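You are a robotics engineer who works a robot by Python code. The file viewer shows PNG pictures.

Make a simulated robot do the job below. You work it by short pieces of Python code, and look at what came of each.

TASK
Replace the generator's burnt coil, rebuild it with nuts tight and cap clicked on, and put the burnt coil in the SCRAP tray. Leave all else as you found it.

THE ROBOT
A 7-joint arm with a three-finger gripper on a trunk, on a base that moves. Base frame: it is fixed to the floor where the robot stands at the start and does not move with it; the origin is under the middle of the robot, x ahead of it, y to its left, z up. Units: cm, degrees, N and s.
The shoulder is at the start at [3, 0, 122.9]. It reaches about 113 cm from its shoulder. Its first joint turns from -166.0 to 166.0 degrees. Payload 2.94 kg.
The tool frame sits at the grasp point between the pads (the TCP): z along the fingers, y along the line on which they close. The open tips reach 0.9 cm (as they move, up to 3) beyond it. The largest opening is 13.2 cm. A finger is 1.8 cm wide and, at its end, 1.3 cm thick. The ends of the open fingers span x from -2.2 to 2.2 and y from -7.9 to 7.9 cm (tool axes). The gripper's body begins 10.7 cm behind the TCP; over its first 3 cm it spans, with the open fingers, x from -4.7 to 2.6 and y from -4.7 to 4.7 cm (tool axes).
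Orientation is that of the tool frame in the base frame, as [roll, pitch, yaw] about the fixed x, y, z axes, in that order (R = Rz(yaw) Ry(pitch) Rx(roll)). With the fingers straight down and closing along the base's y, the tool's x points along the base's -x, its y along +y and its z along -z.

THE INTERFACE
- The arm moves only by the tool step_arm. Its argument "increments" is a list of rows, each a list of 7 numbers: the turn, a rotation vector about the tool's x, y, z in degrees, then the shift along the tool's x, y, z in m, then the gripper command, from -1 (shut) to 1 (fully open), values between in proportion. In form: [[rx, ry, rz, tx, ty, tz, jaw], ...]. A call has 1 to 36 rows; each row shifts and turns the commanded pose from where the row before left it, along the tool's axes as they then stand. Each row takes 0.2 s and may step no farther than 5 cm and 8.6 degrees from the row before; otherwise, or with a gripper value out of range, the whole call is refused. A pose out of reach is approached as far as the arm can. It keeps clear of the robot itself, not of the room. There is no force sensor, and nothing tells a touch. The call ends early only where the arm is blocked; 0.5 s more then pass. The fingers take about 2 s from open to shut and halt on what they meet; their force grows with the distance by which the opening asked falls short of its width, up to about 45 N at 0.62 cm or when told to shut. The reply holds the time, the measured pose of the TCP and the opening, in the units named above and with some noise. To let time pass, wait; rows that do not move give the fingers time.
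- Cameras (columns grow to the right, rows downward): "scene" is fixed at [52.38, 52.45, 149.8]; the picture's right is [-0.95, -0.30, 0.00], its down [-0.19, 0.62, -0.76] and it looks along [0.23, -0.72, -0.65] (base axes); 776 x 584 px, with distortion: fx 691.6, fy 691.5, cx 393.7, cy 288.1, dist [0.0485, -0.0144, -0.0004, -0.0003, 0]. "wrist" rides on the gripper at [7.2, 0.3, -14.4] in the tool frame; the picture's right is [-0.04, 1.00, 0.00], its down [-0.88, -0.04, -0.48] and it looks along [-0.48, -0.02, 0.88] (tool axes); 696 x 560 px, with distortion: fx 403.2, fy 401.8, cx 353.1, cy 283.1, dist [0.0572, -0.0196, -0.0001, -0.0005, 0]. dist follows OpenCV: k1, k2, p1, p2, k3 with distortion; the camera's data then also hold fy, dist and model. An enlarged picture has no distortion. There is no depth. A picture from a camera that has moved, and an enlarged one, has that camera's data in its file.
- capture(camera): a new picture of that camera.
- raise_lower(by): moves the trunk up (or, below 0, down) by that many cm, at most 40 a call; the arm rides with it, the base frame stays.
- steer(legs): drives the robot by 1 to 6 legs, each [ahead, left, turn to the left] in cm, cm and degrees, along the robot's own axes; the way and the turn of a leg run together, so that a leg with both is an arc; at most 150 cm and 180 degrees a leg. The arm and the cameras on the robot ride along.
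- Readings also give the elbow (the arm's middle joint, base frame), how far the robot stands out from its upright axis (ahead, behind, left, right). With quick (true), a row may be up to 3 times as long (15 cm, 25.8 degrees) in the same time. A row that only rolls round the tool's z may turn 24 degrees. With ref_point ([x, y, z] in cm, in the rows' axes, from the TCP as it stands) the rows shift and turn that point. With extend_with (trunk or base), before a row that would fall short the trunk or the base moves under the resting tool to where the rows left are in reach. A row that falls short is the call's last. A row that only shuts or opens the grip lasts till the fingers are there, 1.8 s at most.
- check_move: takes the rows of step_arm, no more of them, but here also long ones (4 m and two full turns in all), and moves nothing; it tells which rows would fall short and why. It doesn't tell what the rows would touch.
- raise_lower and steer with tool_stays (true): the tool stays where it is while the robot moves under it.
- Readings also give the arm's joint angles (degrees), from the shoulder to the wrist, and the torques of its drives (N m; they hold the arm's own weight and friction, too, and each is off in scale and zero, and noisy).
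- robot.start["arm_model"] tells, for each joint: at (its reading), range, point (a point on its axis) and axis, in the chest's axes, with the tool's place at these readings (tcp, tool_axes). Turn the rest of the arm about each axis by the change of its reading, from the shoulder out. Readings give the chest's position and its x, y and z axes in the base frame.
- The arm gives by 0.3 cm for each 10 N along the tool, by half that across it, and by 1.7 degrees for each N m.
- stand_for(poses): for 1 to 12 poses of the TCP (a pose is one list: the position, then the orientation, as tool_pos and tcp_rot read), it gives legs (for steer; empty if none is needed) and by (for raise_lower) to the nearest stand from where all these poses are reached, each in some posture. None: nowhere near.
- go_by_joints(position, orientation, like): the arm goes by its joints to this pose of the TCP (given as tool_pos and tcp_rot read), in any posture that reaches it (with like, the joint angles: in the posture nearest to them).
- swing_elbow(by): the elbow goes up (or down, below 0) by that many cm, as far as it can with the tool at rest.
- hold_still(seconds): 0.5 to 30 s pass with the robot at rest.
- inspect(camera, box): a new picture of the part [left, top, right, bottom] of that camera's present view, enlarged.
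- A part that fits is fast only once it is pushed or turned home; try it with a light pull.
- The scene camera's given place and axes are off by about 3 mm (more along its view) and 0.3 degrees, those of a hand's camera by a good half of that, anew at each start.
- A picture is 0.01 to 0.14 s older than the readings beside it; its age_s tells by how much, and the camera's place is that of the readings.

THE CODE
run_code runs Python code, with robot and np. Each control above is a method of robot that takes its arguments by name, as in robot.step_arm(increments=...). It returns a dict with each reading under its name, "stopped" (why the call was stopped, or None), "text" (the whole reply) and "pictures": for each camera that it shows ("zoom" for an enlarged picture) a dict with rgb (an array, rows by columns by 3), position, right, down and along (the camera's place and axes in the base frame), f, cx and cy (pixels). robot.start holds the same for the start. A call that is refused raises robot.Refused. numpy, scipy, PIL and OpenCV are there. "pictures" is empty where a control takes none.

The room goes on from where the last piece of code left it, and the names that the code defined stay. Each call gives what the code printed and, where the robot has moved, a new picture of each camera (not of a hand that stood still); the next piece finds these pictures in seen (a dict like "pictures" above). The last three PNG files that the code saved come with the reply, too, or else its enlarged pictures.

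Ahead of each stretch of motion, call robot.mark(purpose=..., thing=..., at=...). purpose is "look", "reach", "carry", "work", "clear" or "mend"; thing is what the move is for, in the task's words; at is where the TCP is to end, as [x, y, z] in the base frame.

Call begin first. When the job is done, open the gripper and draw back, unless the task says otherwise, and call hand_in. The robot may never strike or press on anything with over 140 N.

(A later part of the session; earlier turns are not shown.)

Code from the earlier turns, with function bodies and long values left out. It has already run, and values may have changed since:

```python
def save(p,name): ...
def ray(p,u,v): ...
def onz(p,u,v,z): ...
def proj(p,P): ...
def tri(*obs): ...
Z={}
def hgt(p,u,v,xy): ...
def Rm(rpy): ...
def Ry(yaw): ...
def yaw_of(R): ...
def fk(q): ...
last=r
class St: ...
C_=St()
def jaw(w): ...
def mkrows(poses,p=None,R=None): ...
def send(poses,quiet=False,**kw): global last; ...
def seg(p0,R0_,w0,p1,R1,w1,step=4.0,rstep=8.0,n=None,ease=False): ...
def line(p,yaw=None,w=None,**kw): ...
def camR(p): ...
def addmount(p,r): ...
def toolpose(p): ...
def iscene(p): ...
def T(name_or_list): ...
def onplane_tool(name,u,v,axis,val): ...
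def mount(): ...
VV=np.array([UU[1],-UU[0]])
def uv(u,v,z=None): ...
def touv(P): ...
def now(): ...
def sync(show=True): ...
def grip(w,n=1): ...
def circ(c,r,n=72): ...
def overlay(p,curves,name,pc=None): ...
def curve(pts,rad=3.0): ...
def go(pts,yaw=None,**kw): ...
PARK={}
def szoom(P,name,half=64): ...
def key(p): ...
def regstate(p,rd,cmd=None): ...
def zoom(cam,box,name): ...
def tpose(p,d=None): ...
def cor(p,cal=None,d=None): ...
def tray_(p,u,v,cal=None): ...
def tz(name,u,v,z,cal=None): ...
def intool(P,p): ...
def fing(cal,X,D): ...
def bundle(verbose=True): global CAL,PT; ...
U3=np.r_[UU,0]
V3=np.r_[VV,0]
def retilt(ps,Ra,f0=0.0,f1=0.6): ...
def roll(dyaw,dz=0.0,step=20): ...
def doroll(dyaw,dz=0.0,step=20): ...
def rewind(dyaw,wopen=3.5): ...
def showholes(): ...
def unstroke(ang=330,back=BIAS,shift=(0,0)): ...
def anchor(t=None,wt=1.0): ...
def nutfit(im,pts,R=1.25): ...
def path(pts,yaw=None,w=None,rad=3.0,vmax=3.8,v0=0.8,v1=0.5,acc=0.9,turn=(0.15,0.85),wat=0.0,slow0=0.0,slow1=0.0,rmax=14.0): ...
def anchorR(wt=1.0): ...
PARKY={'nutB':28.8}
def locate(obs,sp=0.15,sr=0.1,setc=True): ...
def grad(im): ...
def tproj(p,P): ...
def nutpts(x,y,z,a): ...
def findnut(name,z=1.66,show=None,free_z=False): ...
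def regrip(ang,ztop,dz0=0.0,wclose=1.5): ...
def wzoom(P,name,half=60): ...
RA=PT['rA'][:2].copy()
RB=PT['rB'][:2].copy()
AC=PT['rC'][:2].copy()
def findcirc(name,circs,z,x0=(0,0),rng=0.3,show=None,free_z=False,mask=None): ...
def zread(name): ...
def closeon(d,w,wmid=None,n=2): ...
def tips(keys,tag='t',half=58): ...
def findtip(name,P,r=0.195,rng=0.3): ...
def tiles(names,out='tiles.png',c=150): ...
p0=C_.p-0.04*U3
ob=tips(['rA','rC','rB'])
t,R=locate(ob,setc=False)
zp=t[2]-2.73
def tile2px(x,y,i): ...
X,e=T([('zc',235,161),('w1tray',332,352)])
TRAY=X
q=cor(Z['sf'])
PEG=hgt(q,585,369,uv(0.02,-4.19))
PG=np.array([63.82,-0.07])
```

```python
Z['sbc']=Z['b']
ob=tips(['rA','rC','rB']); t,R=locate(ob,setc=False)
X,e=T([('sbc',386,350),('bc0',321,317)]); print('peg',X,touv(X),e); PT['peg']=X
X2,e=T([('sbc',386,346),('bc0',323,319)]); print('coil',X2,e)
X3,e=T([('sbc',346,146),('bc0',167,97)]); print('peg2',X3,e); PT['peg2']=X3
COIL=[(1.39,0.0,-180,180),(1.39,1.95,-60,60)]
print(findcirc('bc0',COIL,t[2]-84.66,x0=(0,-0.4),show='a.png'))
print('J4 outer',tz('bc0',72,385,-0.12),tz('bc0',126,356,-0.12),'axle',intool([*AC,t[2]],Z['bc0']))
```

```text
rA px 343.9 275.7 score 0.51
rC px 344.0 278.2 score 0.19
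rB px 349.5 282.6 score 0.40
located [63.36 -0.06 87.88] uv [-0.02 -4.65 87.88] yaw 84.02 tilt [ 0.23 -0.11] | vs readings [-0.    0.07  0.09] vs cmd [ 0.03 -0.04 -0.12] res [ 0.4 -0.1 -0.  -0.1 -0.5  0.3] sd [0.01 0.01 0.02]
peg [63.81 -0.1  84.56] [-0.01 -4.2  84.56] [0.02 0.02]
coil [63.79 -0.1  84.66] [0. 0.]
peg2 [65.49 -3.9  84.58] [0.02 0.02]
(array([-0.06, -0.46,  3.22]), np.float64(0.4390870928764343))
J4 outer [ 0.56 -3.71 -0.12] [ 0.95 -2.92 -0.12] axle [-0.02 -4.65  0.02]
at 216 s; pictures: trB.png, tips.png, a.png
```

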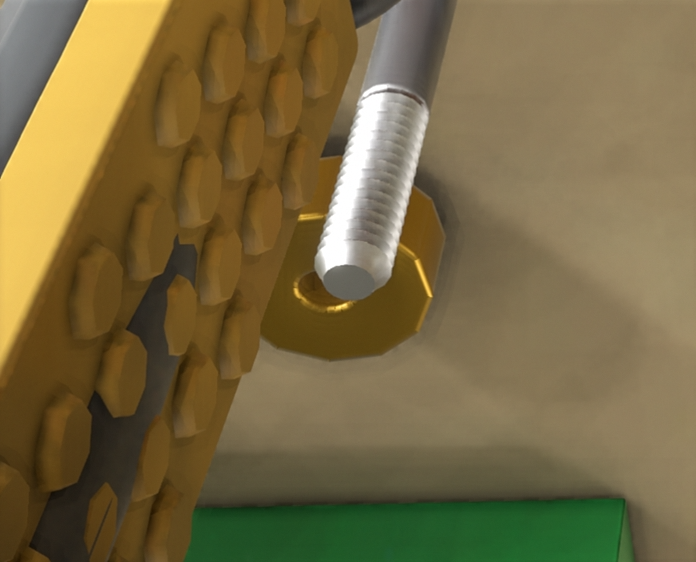

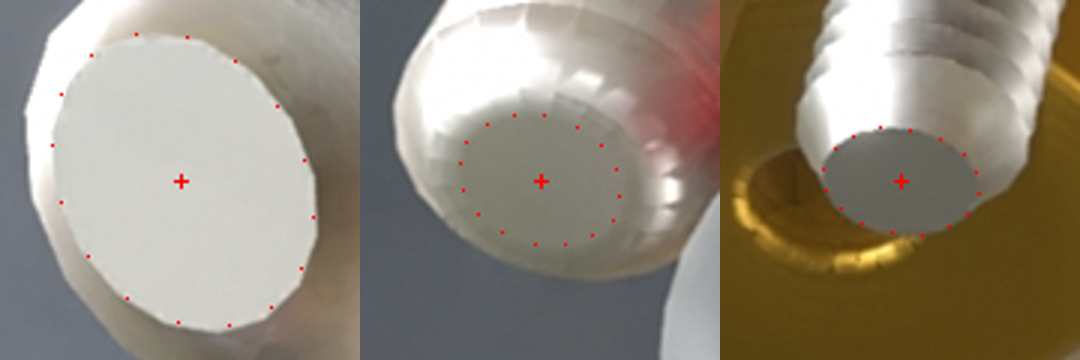

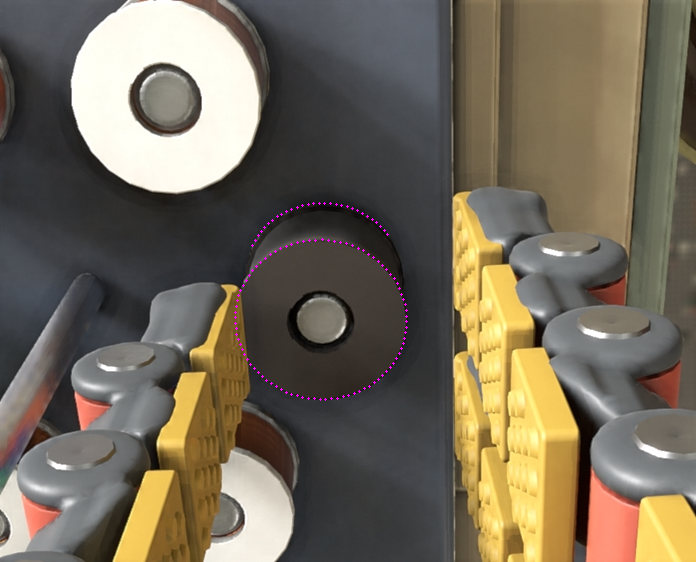

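```python
anchor(t,0.9); C_.R=Ry(84.05); C_.yaw=84.05
cc=np.array([63.77,-0.07])
send([(np.r_[C_.p[:2]+0.7*(cc-C_.p[:2]),87.8],C_.R,3.3),(np.r_[cc,87.65],C_.R,3.3),(np.r_[cc,87.35],C_.R,3.3)]+seg([*cc,87.35],C_.R,3.3,[*cc,85.55],C_.R,3.3,n=4,ease=True))
zoom('wrist',[230,130,470,323],'bc1'); print(findcirc('bc1',COIL,0.9)); szoom([*PG,86],'b',50);
```

```text
anchor [ 0.03 -0.04 -0.11] -> [63.35 -0.05 87.89]
t 217.7 pos [63.82, -0.07, 85.56] err [0.05 0.   0.01] rerr [-0.12 -0.19  0.15] yaw 84.2 w 3.31 
   q [0.0, 10.8, 50.8, 106.5, -0.3, 11.5, -83.9] tq [-0.02, -23.24, -16.91, -3.6, 0.35, -0.01, -0.1] trunk -29.3 
(array([-0.05, -0.04,  0.9 ]), np.float64(0.4484400153160095))
at 218 s; pictures: scene, wrist, bc1.png, b.png
```

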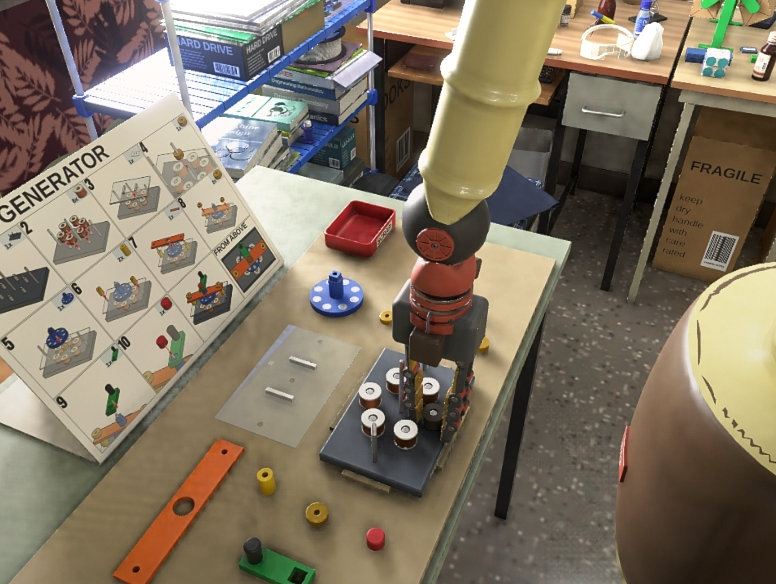

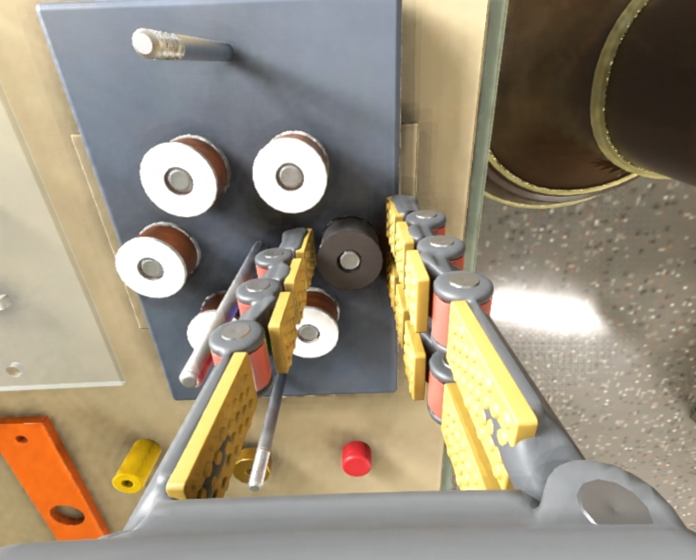

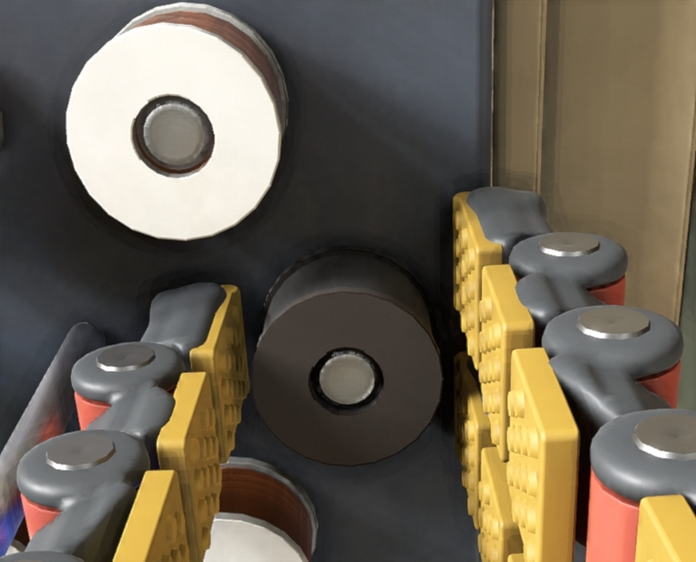

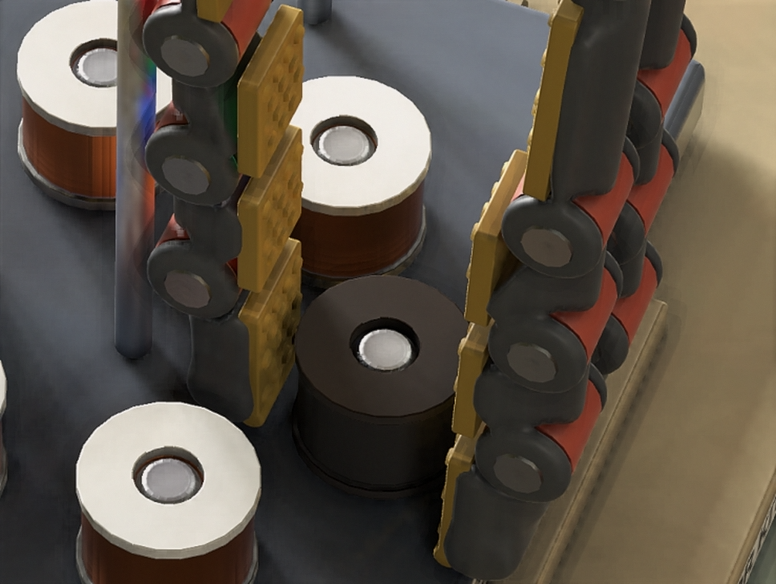

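```python
closeon([-0.02,-0.06,0],2.2,3.0)
zoom('wrist',[230,130,470,323],'bc2'); print(findcirc('bc2',COIL,0.9))
tgt=np.r_[TRAY[:2],84.3]
robot.mark(purpose='carry',thing='burnt coil',at=list(tgt))
p0=C_.p.copy()
ps=path([p0+[0,0,3.0],np.r_[p0[:2]-0.8*VV,97.5],[*TRAY[:2],94.5],tgt],yaw=-6.3,rad=[0.6,2.5,6],v0=0.4,acc=0.45,turn=(0.27,0.8),v1=0.4)
print(len(ps),robot.check_move(increments=mkrows(ps))['text'])
send(ps); C_.yaw=-6.3
zoom('wrist',[150,60,550,382],'a'); szoom(TRAY,'b',60);
```

```text
t 218.9 pos [63.91, -0.02, 85.62] err [0.08 0.04 0.07] rerr [-0.22 -0.18  0.15] yaw 84.2 w 2.63 
   q [-0.1, 10.8, 50.7, 106.4, -0.9, 11.8, -83.1] tq [-0.12, -22.25, -17.22, -3.83, 0.4, 0.22, -0.12] trunk -29.3 
(array([-0.01,  0.06,  0.9 ]), np.float64(0.45408713817596436))
28 every row is in reach
t 225.5 pos [85.88, -35.66, 84.35] err [0.11 0.03 0.05] rerr [ 0.04 -0.51 -0.1 ] yaw -6.4 w 2.63 
   q [30.4, 47.4, 28.7, 62.1, 0.4, 41.1, -24.5] tq [-0.49, -38.93, -22.78, -9.74, 0.27, 0.0, -0.02] trunk -29.3
at 226 s; pictures: scene, wrist, bc2.png, a.png, b.png
```

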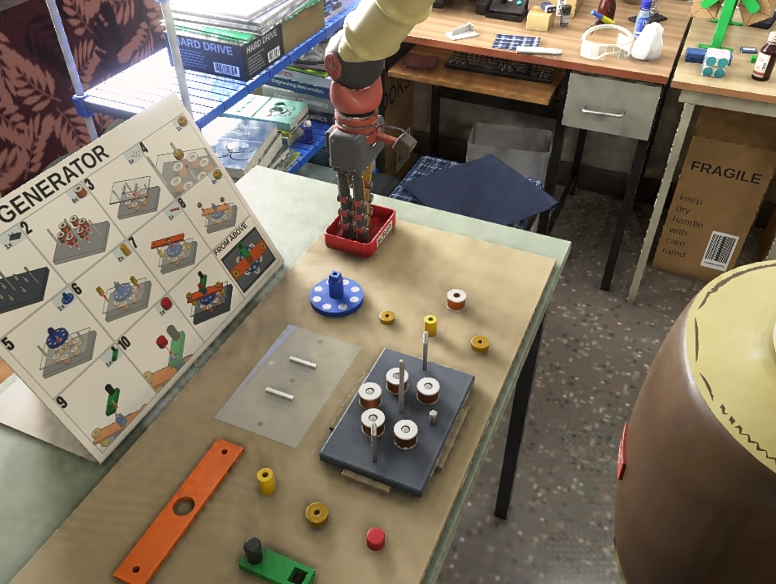

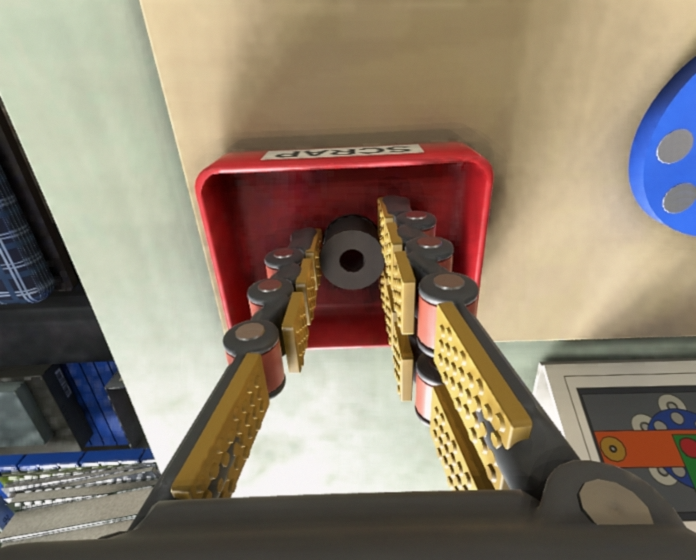

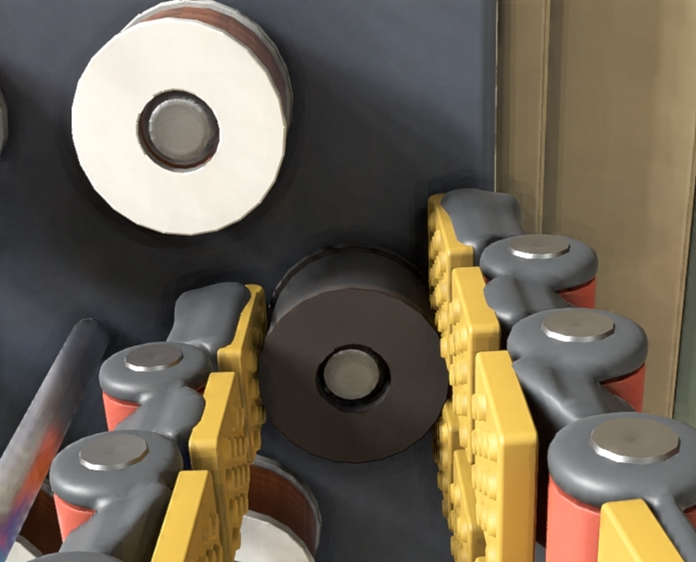

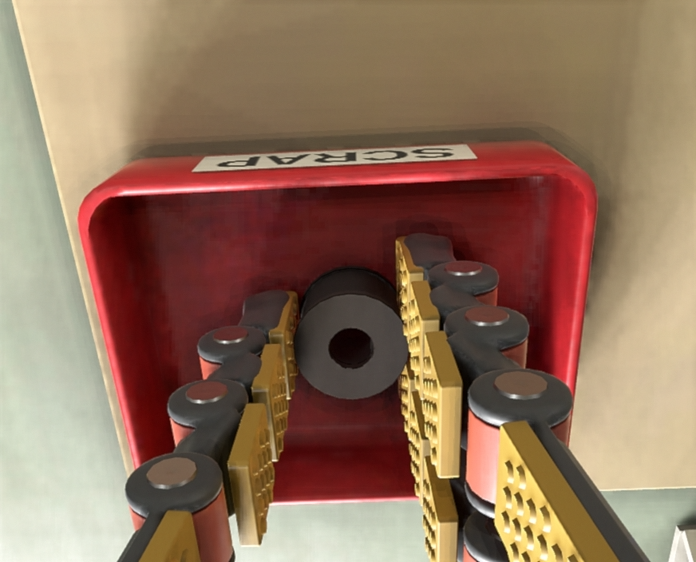

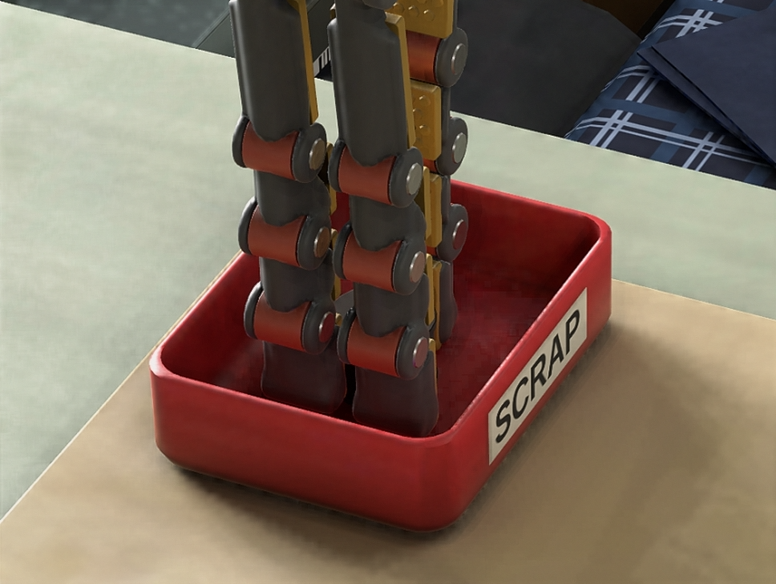

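```python
robot.mark(purpose='clear',thing='burnt coil',at=list(C_.p))
grip(4.2)
zoom('wrist',[230,130,470,323],'bc3'); print(findcirc('bc3',COIL,0.9))
SP=PT['spare'][:2]
robot.mark(purpose='reach',thing='spare coil',at=[*SP,83.9])
anchor(C_.p+[0.05,0.02,0.03])
go([[*TRAY[:2],91.5],[*SP,91],[*SP,83.92]],yaw=84.0,rad=[3.5,4],turn=(0.17,0.85))
zoom('wrist',[230,130,470,323],'sc0'); z=zread('sc0')-83.03; print(z,findcirc('sc0',COIL,z,show='a.png'),findcirc('sc0',COIL,z,free_z=True)); szoom([*SP,83],'b',45); szoom(TRAY,'c',60);
```

```text
t 226.5 pos [85.83, -35.56, 84.4] err [0.06 0.13 0.1 ] rerr [ 0.08 -0.21  0.  ] yaw -6.3 w 4.22 
   q [30.4, 47.5, 28.6, 62.0, 0.4, 41.3, -24.5] tq [-0.32, -39.18, -23.1, -9.91, 0.35, -0.02, -0.06] trunk -29.3 
(array([-0.04,  0.07,  0.9 ]), np.float64(0.4930761754512787))
anchor [0.05 0.02 0.03] -> [ 85.82 -35.67  84.33]
t 230.5 pos [66.49, -23.47, 83.92] err [-0.01  0.02  0.  ] rerr [-0.02 -0.2   0.2 ] yaw 84.2 w 4.22 
   q [29.5, 21.3, 45.8, 94.7, 0.5, 17.8, -114.3] tq [-0.15, -27.79, -18.73, -5.49, 0.3, -0.02, -0.03] trunk -29.3 
0.8817569571471324 (array([ 0.01, -0.07,  0.88]), np.float64(0.4473450481891632)) (array([ 0.07, -0.06,  0.77]), np.float64(0.45504727959632874))
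at 230 s; pictures: scene, wrist, a.png, b.png, c.png
```

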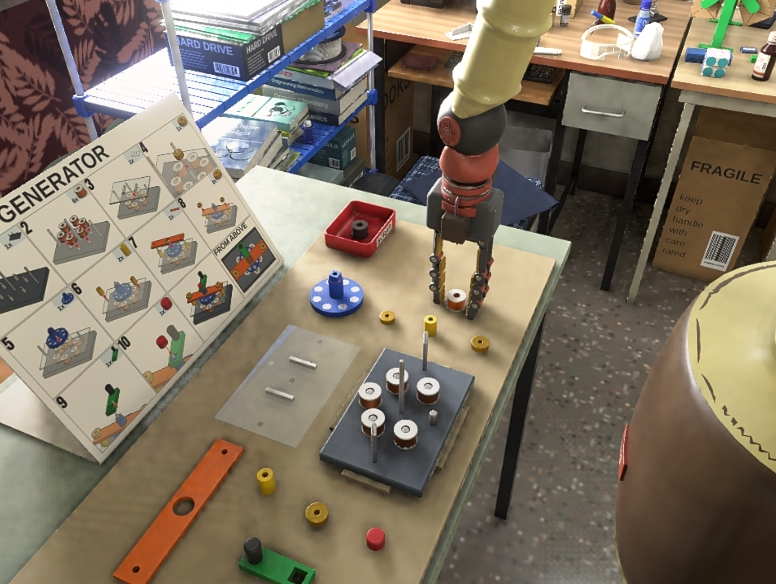

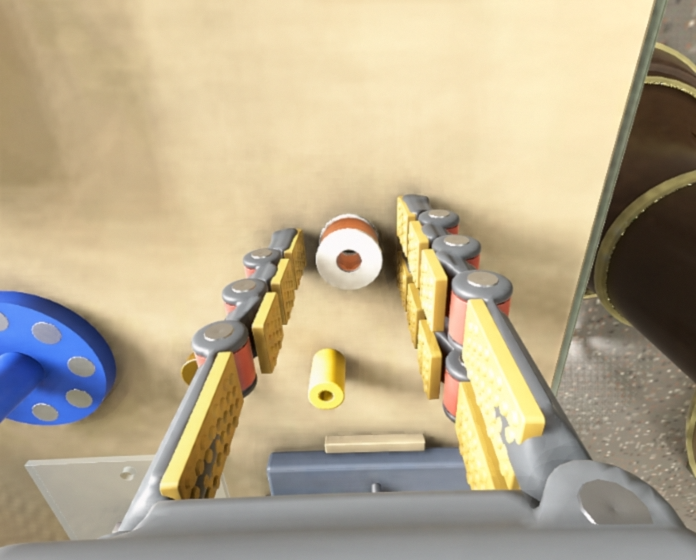

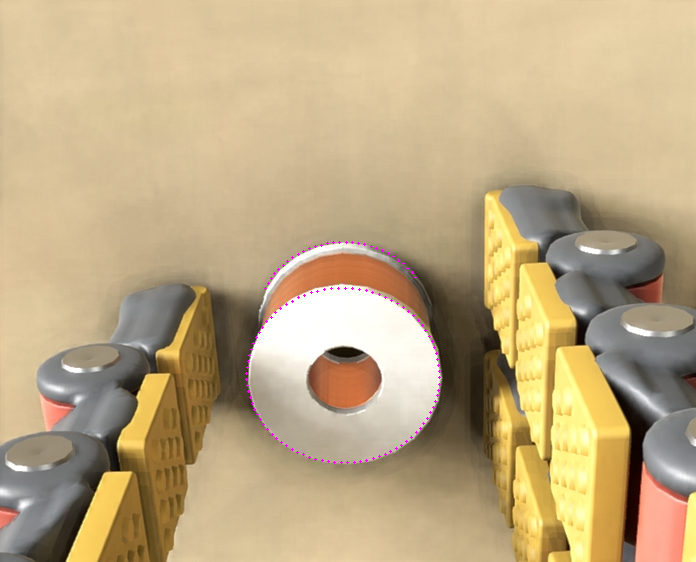

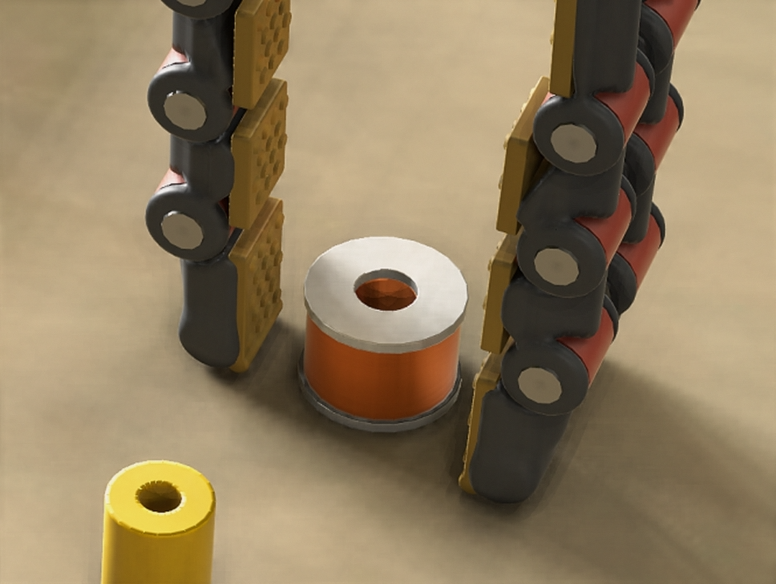

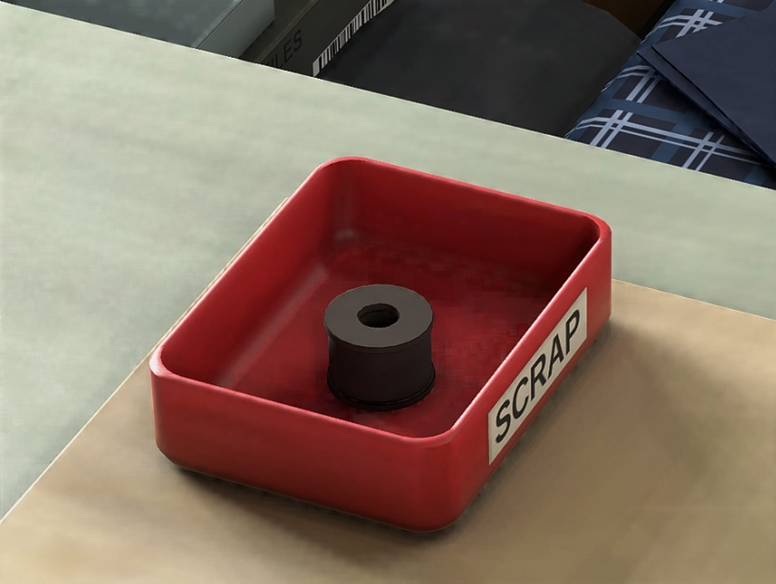

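```python
closeon([0.03,-0.1,0],2.2,3.3)
zoom('wrist',[230,130,470,323],'sc1'); print(findcirc('sc1',COIL,0.85))
PG=PT['peg'][:2]
robot.mark(purpose='carry',thing='spare coil',at=[*PG,85.5])
go([[*SP,95],[*(PG-0.9*VV),94.8],[*(PG+0.05*VV),87.95]],rad=[5,3],v1=0.5)
ob=tips(['rA','rC','rB']); t,R=locate(ob,setc=False)
zoom('wrist',[230,130,470,323],'sc2'); v,s=findcirc('sc2',COIL,0.85,show='a.png'); print(v,s,'peg in tool',intool(PT['peg'],Z['sc2'])); szoom([*PG,86],'b',50);
```

```text
t 231.7 pos [66.55, -23.45, 83.94] err [-0.04  0.08  0.02] rerr [ 0.09 -0.11  0.2 ] yaw 84.2 w 2.65 
   q [29.4, 21.4, 45.7, 94.5, 0.6, 18.1, -114.2] tq [0.77, -26.16, -17.88, -5.26, 0.27, 0.0, -0.12] trunk -29.3 
(array([0.06, 0.05, 0.85]), np.float64(0.41495686769485474))
t 235.6 pos [63.93, -0.21, 87.98] err [ 0.07 -0.1   0.03] rerr [-0.01 -0.1   0.2 ] yaw 84.2 w 2.65 
   q [0.3, 8.4, 48.9, 108.3, 0.4, 14.1, -84.9] tq [0.18, -21.56, -17.73, -4.58, 0.22, 0.08, 0.02] trunk -29.3 
rA px 365.1 283.3 score 0.49
rC px 355.5 278.3 score 0.12
rB px 361.5 279.6 score 0.36
located [63.96 -0.18 87.96] uv [-0.08 -4.04 87.96] yaw 84.09 tilt [0.17 0.01] | vs readings [0.02 0.04 0.04] vs cmd [ 0.1  -0.08  0.01] res [-0.3 -0.1  1.5  0.1 -1.3  0.1] sd [0.01 0.01 0.02]
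[0.07 0.06 0.85] 0.4781425893306732 peg in tool [-0.06  0.17  3.39]
at 236 s; pictures: scene, wrist, sc2.png, a.png, b.png
```

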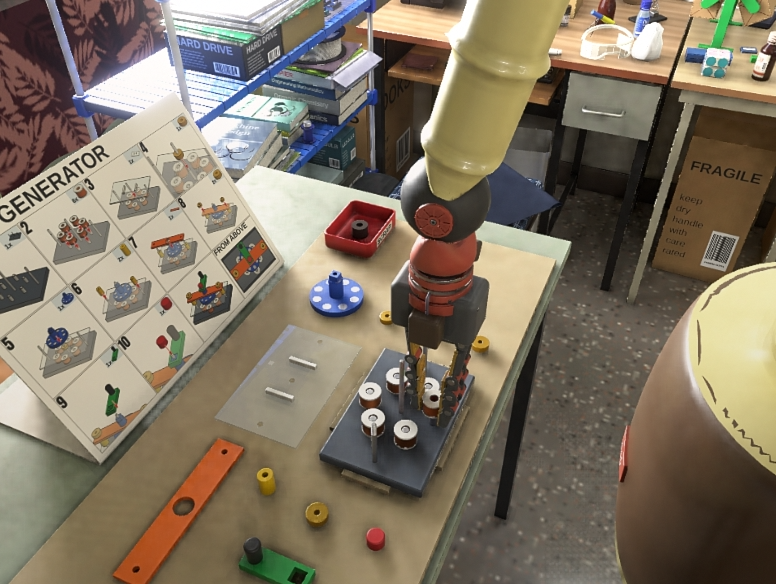

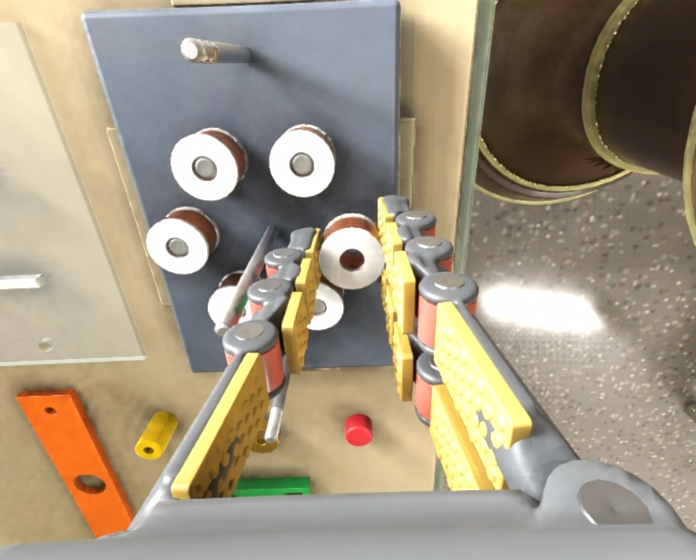

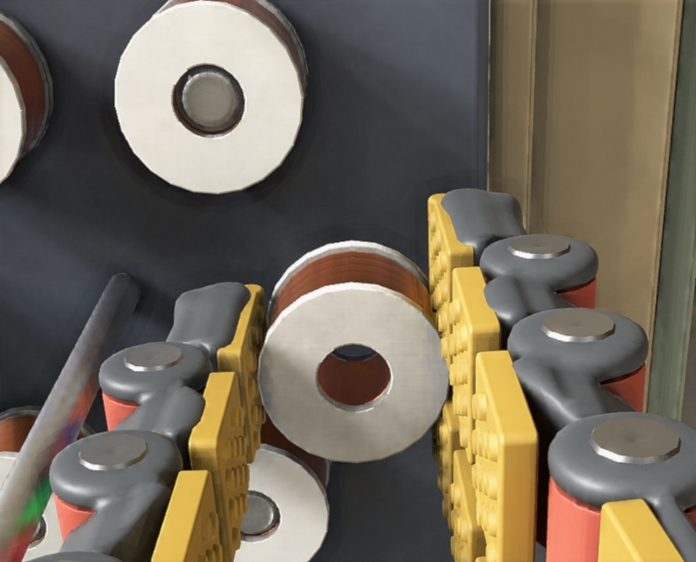

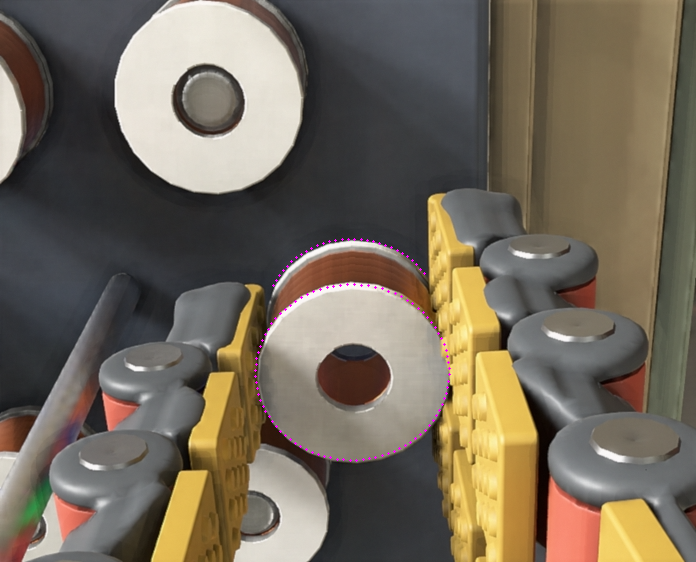

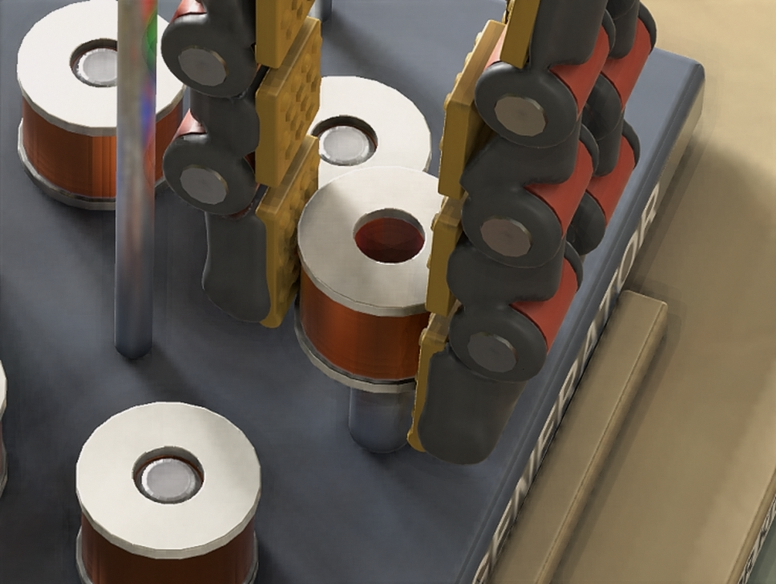

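```python
def insert(t,d,zs,yaw=None):
    """t: located TCP; d: correction in tool x,y; zs: list of TCP heights, one per row"""
    R=C_.R if yaw is None else Ry(yaw); C_.p=np.array(t,float); p=C_.p+C_.R@np.r_[d[:2],0]
    if yaw is not None: C_.yaw=yaw
    return send([(np.r_[p[:2],z],R,C_.w) for z in zs])
insert(t,[-0.115,0.115],[87.9,87.75,87.5,87.2,86.8,86.3,85.9,85.6,85.46])
zoom('wrist',[230,130,470,323],'sc3'); print(findcirc('sc3',COIL,0.85)); szoom([*PG,86],'b',50);
ob=tips(['rA','rB']); t,R=locate(ob,setc=False)
```

```text
t 237.6 pos [63.87, -0.01, 85.58] err [0.02 0.05 0.12] rerr [-0.01 -0.1   0.2 ] yaw 84.2 w 2.65 
   q [0.0, 11.1, 50.5, 106.6, 0.2, 11.5, -84.3] tq [-0.01, -20.8, -15.4, -3.02, 0.44, 0.12, -0.13] trunk -29.3 
(array([0.06, 0.06, 0.85]), np.float64(0.47974491119384766))
rA px 353.7 236.2 score 0.48
rB px 353.2 267.2 score 0.40
located [63.86 -0.01 85.58] uv [ 0.08 -4.15 85.58] yaw 84.07 tilt [0.07 0.  ] | vs readings [0.03 0.05 0.02] vs cmd [0.01 0.04 0.12] res [ 0.3 -0.1 -0.4  0.1] sd [0.02 0.01 0.02]
at 238 s; pictures: scene, wrist, trA.png, trB.png, tips.png
```

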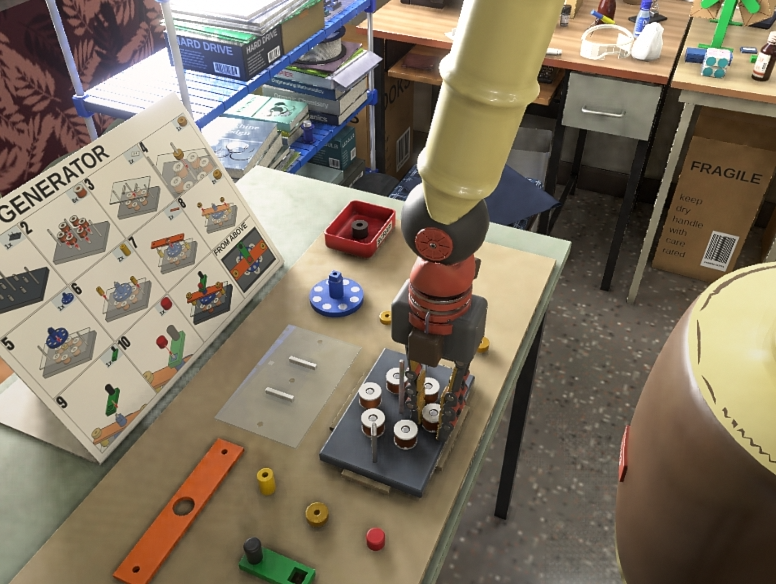

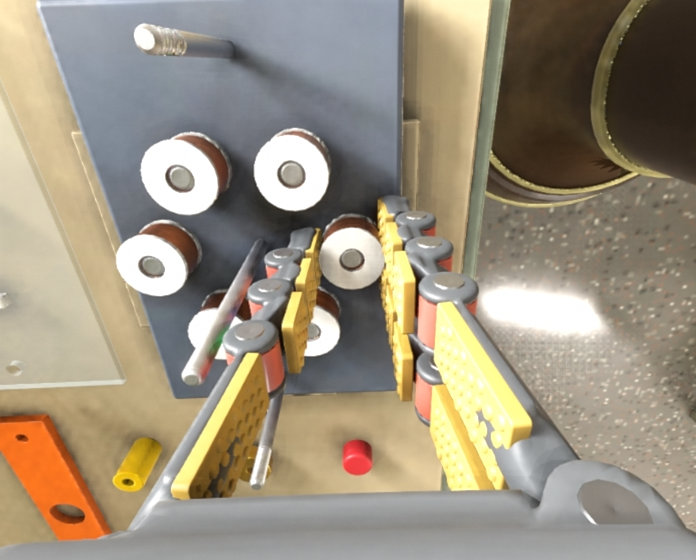

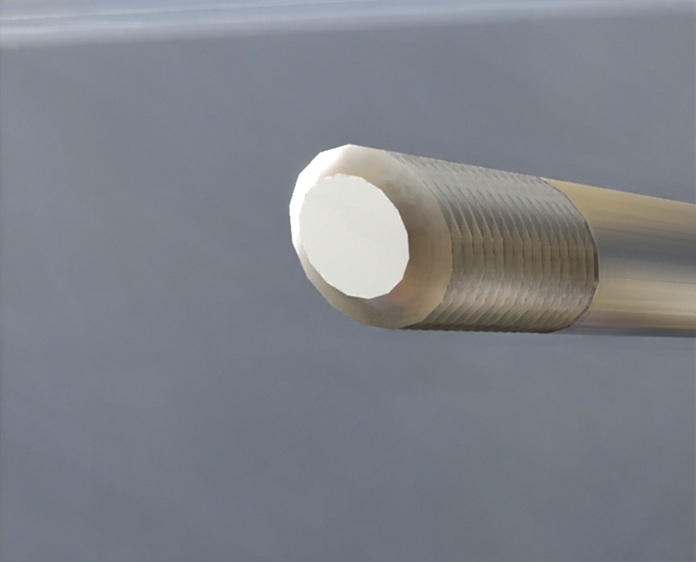

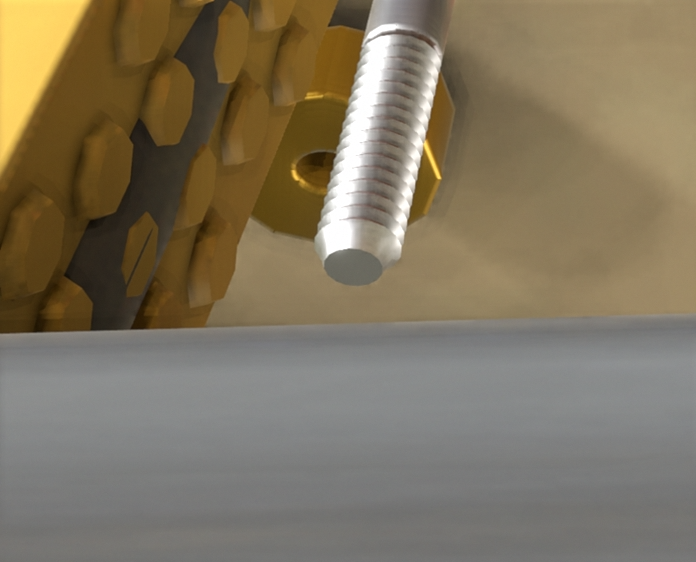

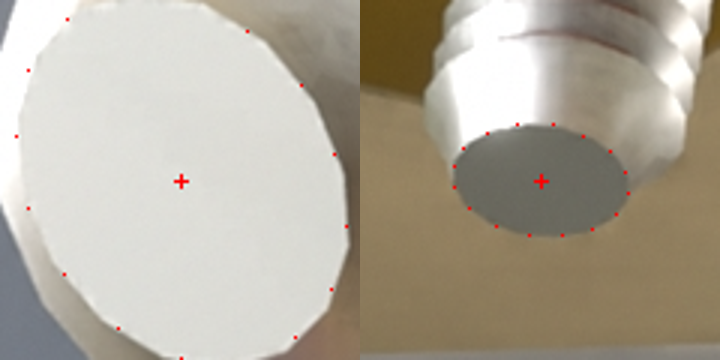

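```python
def zoom(cam,box,name,keep=True):
    r=robot.inspect(camera=cam,box=[int(round(b)) for b in box]); p=r['pictures']['zoom']; Z[name]=p
    if keep and not (name[0]=='t' and name[1] in 'rx') and not name.startswith('_'): save(p,name+'.png')
    if cam=='wrist': regstate(p,last,(C_.p.copy(),C_.R.copy()))
    return p
robot.mark(purpose='clear',thing='spare coil',at=list(C_.p+[0,0,3]))
p1=C_.p+[0,0,0.1]-0.05*V3
send([(p1,C_.R,3.2)]*3)
zoom('wrist',[230,130,470,323],'sc4')
C_.p=C_.p+[0.01,0.03,0.0]
PLP=np.array([83.5,-2.21])
robot.mark(purpose='reach',thing='clear plate',at=[*PLP,84.1])
p0=C_.p.copy()
ps=path([p0+[0,0,2.8],np.r_[p0[:2]-0.7*VV,97.3],[*PLP,96.5],[*PLP,84.1]],yaw=-6.0,w=7.6,wat=0.36,rad=[0.6,2.2,6],v0=0.5,acc=0.6,turn=(0.32,0.8),v1=0.4)
send(ps); C_.yaw=-6.0
zoom('wrist',[120,60,580,430],'a')
def hzoom(xy,z,name,half=50):
    p=robot.capture(camera='wrist')['pictures']['wrist']; u,v=tproj(p,[*xy,z]); h=half*560/696
    u=np.clip(u,half,696-half); v=np.clip(v,h,560-h); return zoom('wrist',[u-half,v-h,u+half,v+h],name)
for k,y in (('_hA',-7.81),('_hC',0),('_hB',7.81)): hzoom([0,y],2.9,k)
tiles(['_hA','_hC','_hB']); szoom(uv(0,0,85),'b',64);
```

```text
t 238.5 pos [63.7, 0.02, 85.5] err [-0.1   0.07 -0.06] rerr [0.  0.  0.1] yaw 84.1 w 3.24 
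   q [-0.1, 11.1, 50.5, 106.7, 0.0, 11.5, -84.2] tq [0.07, -21.62, -17.01, -3.97, 0.23, 0.17, -0.06] trunk -29.3 
t 243.6 pos [83.53, -2.28, 84.27] err [ 0.03 -0.07  0.17] rerr [-0.01 -0.1  -0.  ] yaw -6.0 w 7.56 
   q [2.1, 32.5, 38.2, 80.6, 0.1, 28.3, 3.7] tq [-0.43, -33.15, -20.53, -6.97, 0.36, -0.06, -0.02] trunk -29.3
at 244 s; pictures: scene, wrist, a.png, tiles.png, b.png
```

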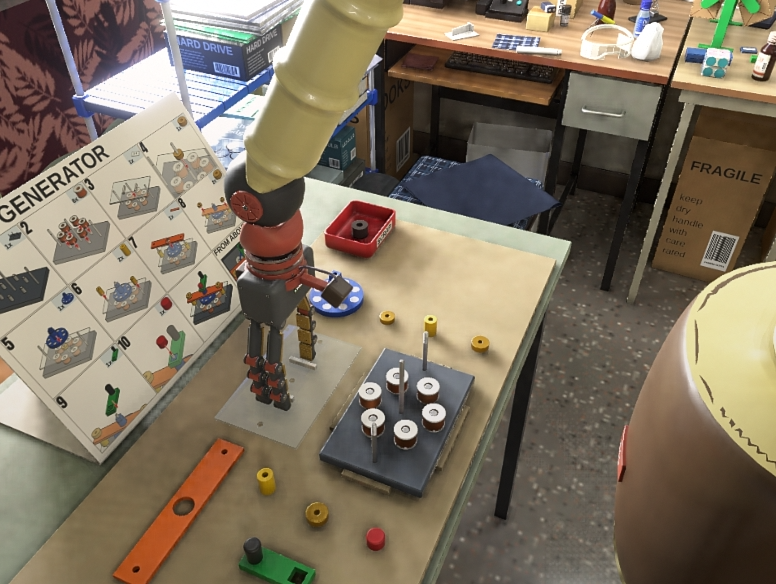

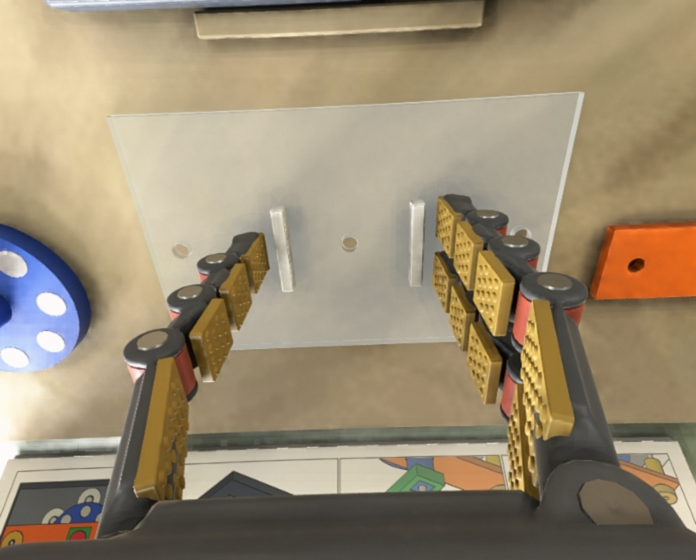

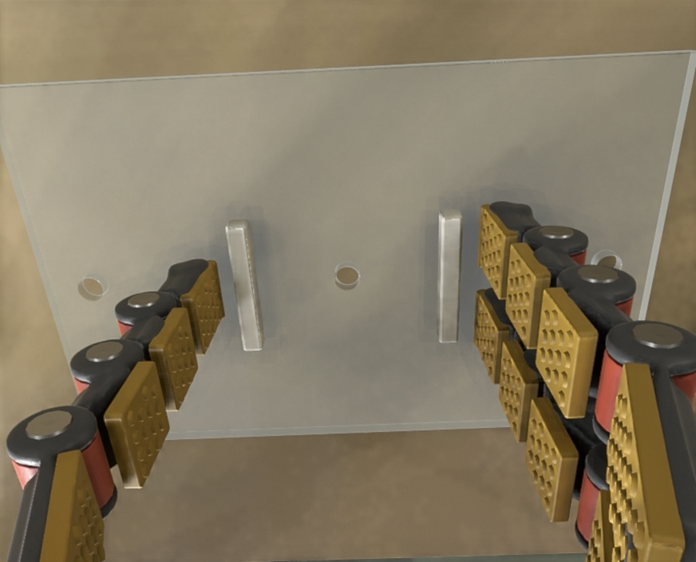

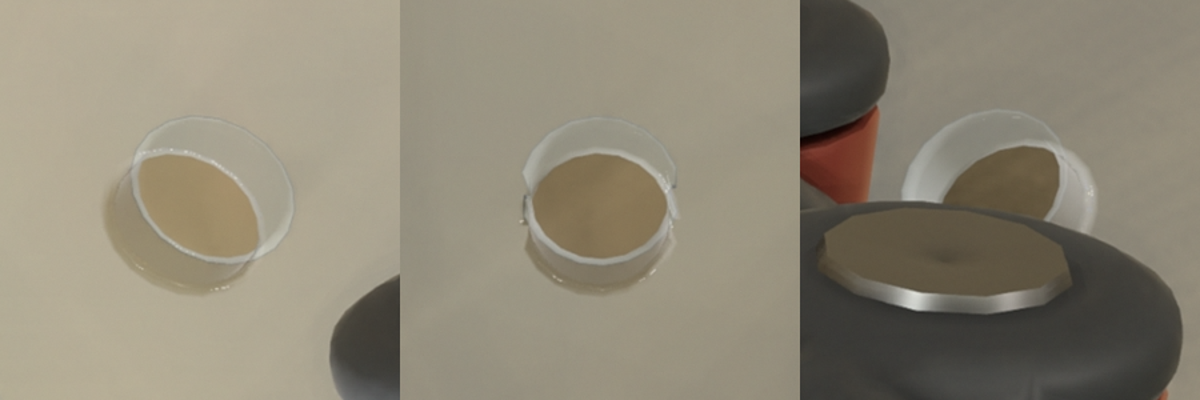

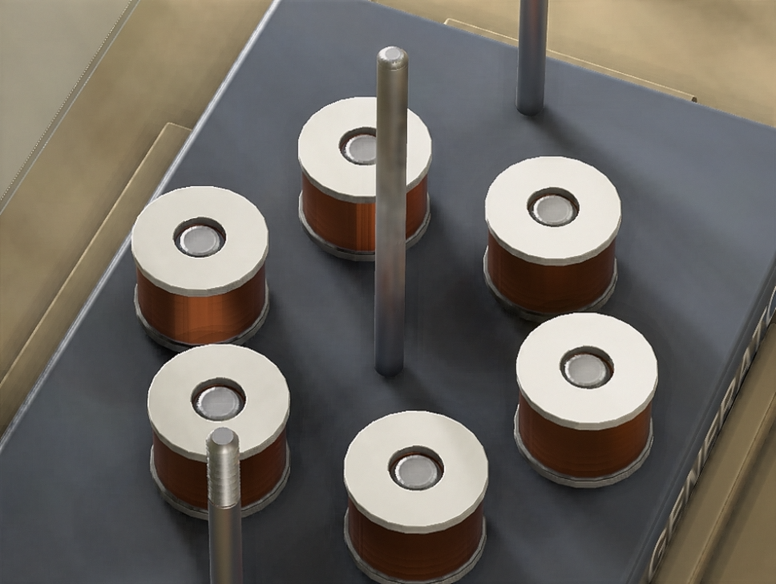

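```python
grip(5.7)
anchor(C_.p+[0,0,0.1])
robot.mark(purpose='carry',thing='clear plate',at=[*AC,87.75])
go([[*PLP,96.6],[*AC,96.6],[*AC,95.4]],rad=[6,1.2],v0=0.5,v1=0.4)
ob=tips(['rA','rC','rB']); t,R=locate(ob,setc=False)
for k,y in (('_hA',-7.81),('_hC',0),('_hB',7.81)): hzoom([0,y],2.9,k)
tiles(['_hA','_hC','_hB'])
for k in ('rA','rC','rB'): print(k,intool(PT[k],Z['_hA']))
```

```text
t 244.7 pos [83.52, -2.25, 84.32] err [ 0.02 -0.04  0.22] rerr [-0.11 -0.09 -0.1 ] yaw -6.1 w 6.56 
   q [2.1, 32.5, 38.2, 80.5, -0.1, 28.4, 3.9] tq [0.18, -33.25, -20.56, -7.24, 0.52, -0.1, -0.22] trunk -29.3 
anchor [0.  0.  0.1] -> [83.5  -2.21 84.2 ]
t 247.5 pos [67.93, -0.57, 95.29] err [-0.06 -0.05 -0.11] rerr [-0.1   0.01 -0.  ] yaw -6.0 w 6.56 
   q [0.6, 4.5, 42.4, 107.5, -0.1, 25.3, 5.3] tq [0.41, -22.95, -18.38, -6.51, 0.47, -0.04, -0.13] trunk -29.3 
rA px 338.9 286.2 score 0.48
rC px 340.3 284.1 score 0.35
rB px 344.6 283.3 score 0.31
located [67.9  -0.5  95.25] uv [ 0.04 -0.09 95.25] yaw -6.02 tilt [-0.04 -0.06] | vs readings [0.06 0.1  0.08] vs cmd [-0.09  0.02 -0.15] res [ 0.3 -0.5 -0.6  0.5  0.4  0.1] sd [0.02 0.01 0.03]
rA [-0.09 -7.77  5.83]
rC [-0.09 -0.    3.42]
rB [-0.09  7.79  5.79]
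at 247 s; pictures: scene, wrist, tips.png, tiles.png
```

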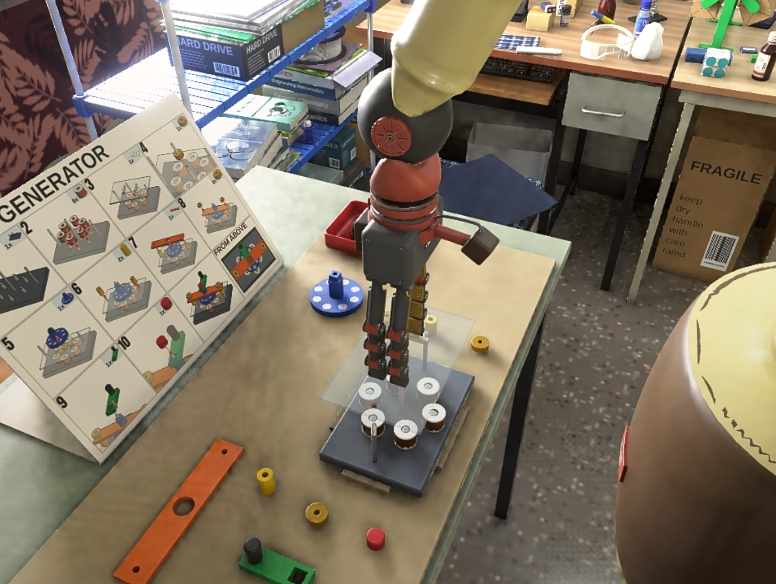

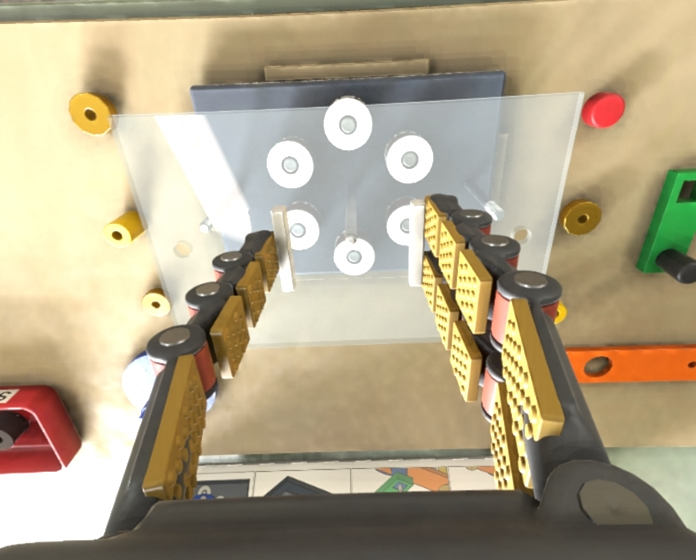

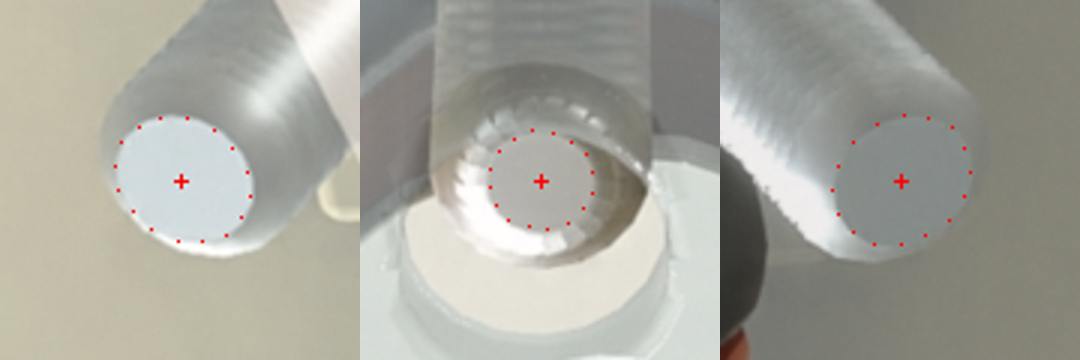

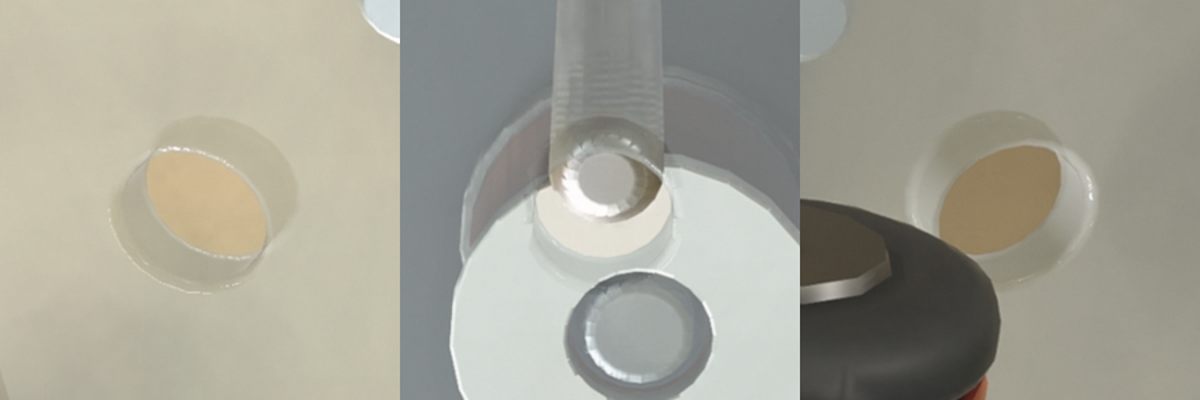

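```python
H=np.array([tz(n,*tile2px(x,y,i),2.88) for n,(x,y,i) in dict(_hA=(207,203,0),_hC=(604,204,1),_hB=(1001,200,2)).items()]); print(H)
Pn=np.array([intool(PT[k],Z['_hA']) for k in ('rA','rC','rB')]); d=(Pn-H).mean(0); dyaw=np.degrees(((Pn-H)[2,0]-(Pn-H)[0,0])/15.56); print(d,dyaw)
# tool x grows at +y  ->  turn about the vertical
Rtest=Ry(C_.yaw+1).T@Ry(C_.yaw); print('a +1 deg yaw moves hole B by',(Ry(C_.yaw).T@Ry(C_.yaw+1)@H[2]-H[2]))
```

```text
[[-0.02 -7.76  2.88]
 [-0.01  0.    2.88]
 [ 0.    7.79  2.88]]
[-0.08  0.    2.13] -0.06858095961354715
a +1 deg yaw moves hole B by [ 0.14 -0.    0.  ]
at 247 s; pictures: none, as the robot has not moved
```

```python
insert(t,[-0.075,0],[95.22,95.1,94.9,94.65,94.3,93.8,93.3,92.95],yaw=-6.03)
ob=tips(['rA','rC','rB']); t,R=locate(ob,setc=False)
for k,y in (('_hA',-7.81),('_hC',0),('_hB',7.81)): hzoom([0,y],2.9,k)
tiles(['_hA','_hC','_hB'])
Pn=np.array([intool([*PT[k][:2],89.6],Z['_hA']) for k in ('rA','rC','rB')]); print(Pn-H)
```

```text
t 249.6 pos [67.95, -0.46, 92.87] err [-0.02  0.05 -0.08] rerr [-0.11 -0.09 -0.07] yaw -6.1 w 6.56 
   q [0.5, 6.9, 43.8, 106.3, -0.2, 22.7, 5.5] tq [-0.63, -22.69, -18.55, -6.64, 0.35, -0.09, -0.01] trunk -29.3 
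rA px 338.5 283.6 score 0.40
rC px 335.3 281.9 score 0.39
rB px 384.8 292.1 score 0.19
located [68.07 -0.56 92.53] uv [-0.01  0.09 92.53] yaw -6.03 tilt [-0.05 -0.5 ] | vs readings [ 0.12 -0.02 -0.31] vs cmd [ 0.1  -0.05 -0.42] res [-2.2 -0.5  5.4  2.6 -3.  -2. ] sd [0.01 0.01 0.03]
[[ 0.11  0.06  0.11]
 [ 0.09  0.06  0.04]
 [ 0.09  0.07 -0.02]]
at 250 s; pictures: scene, wrist, tips.png, tiles.png
```

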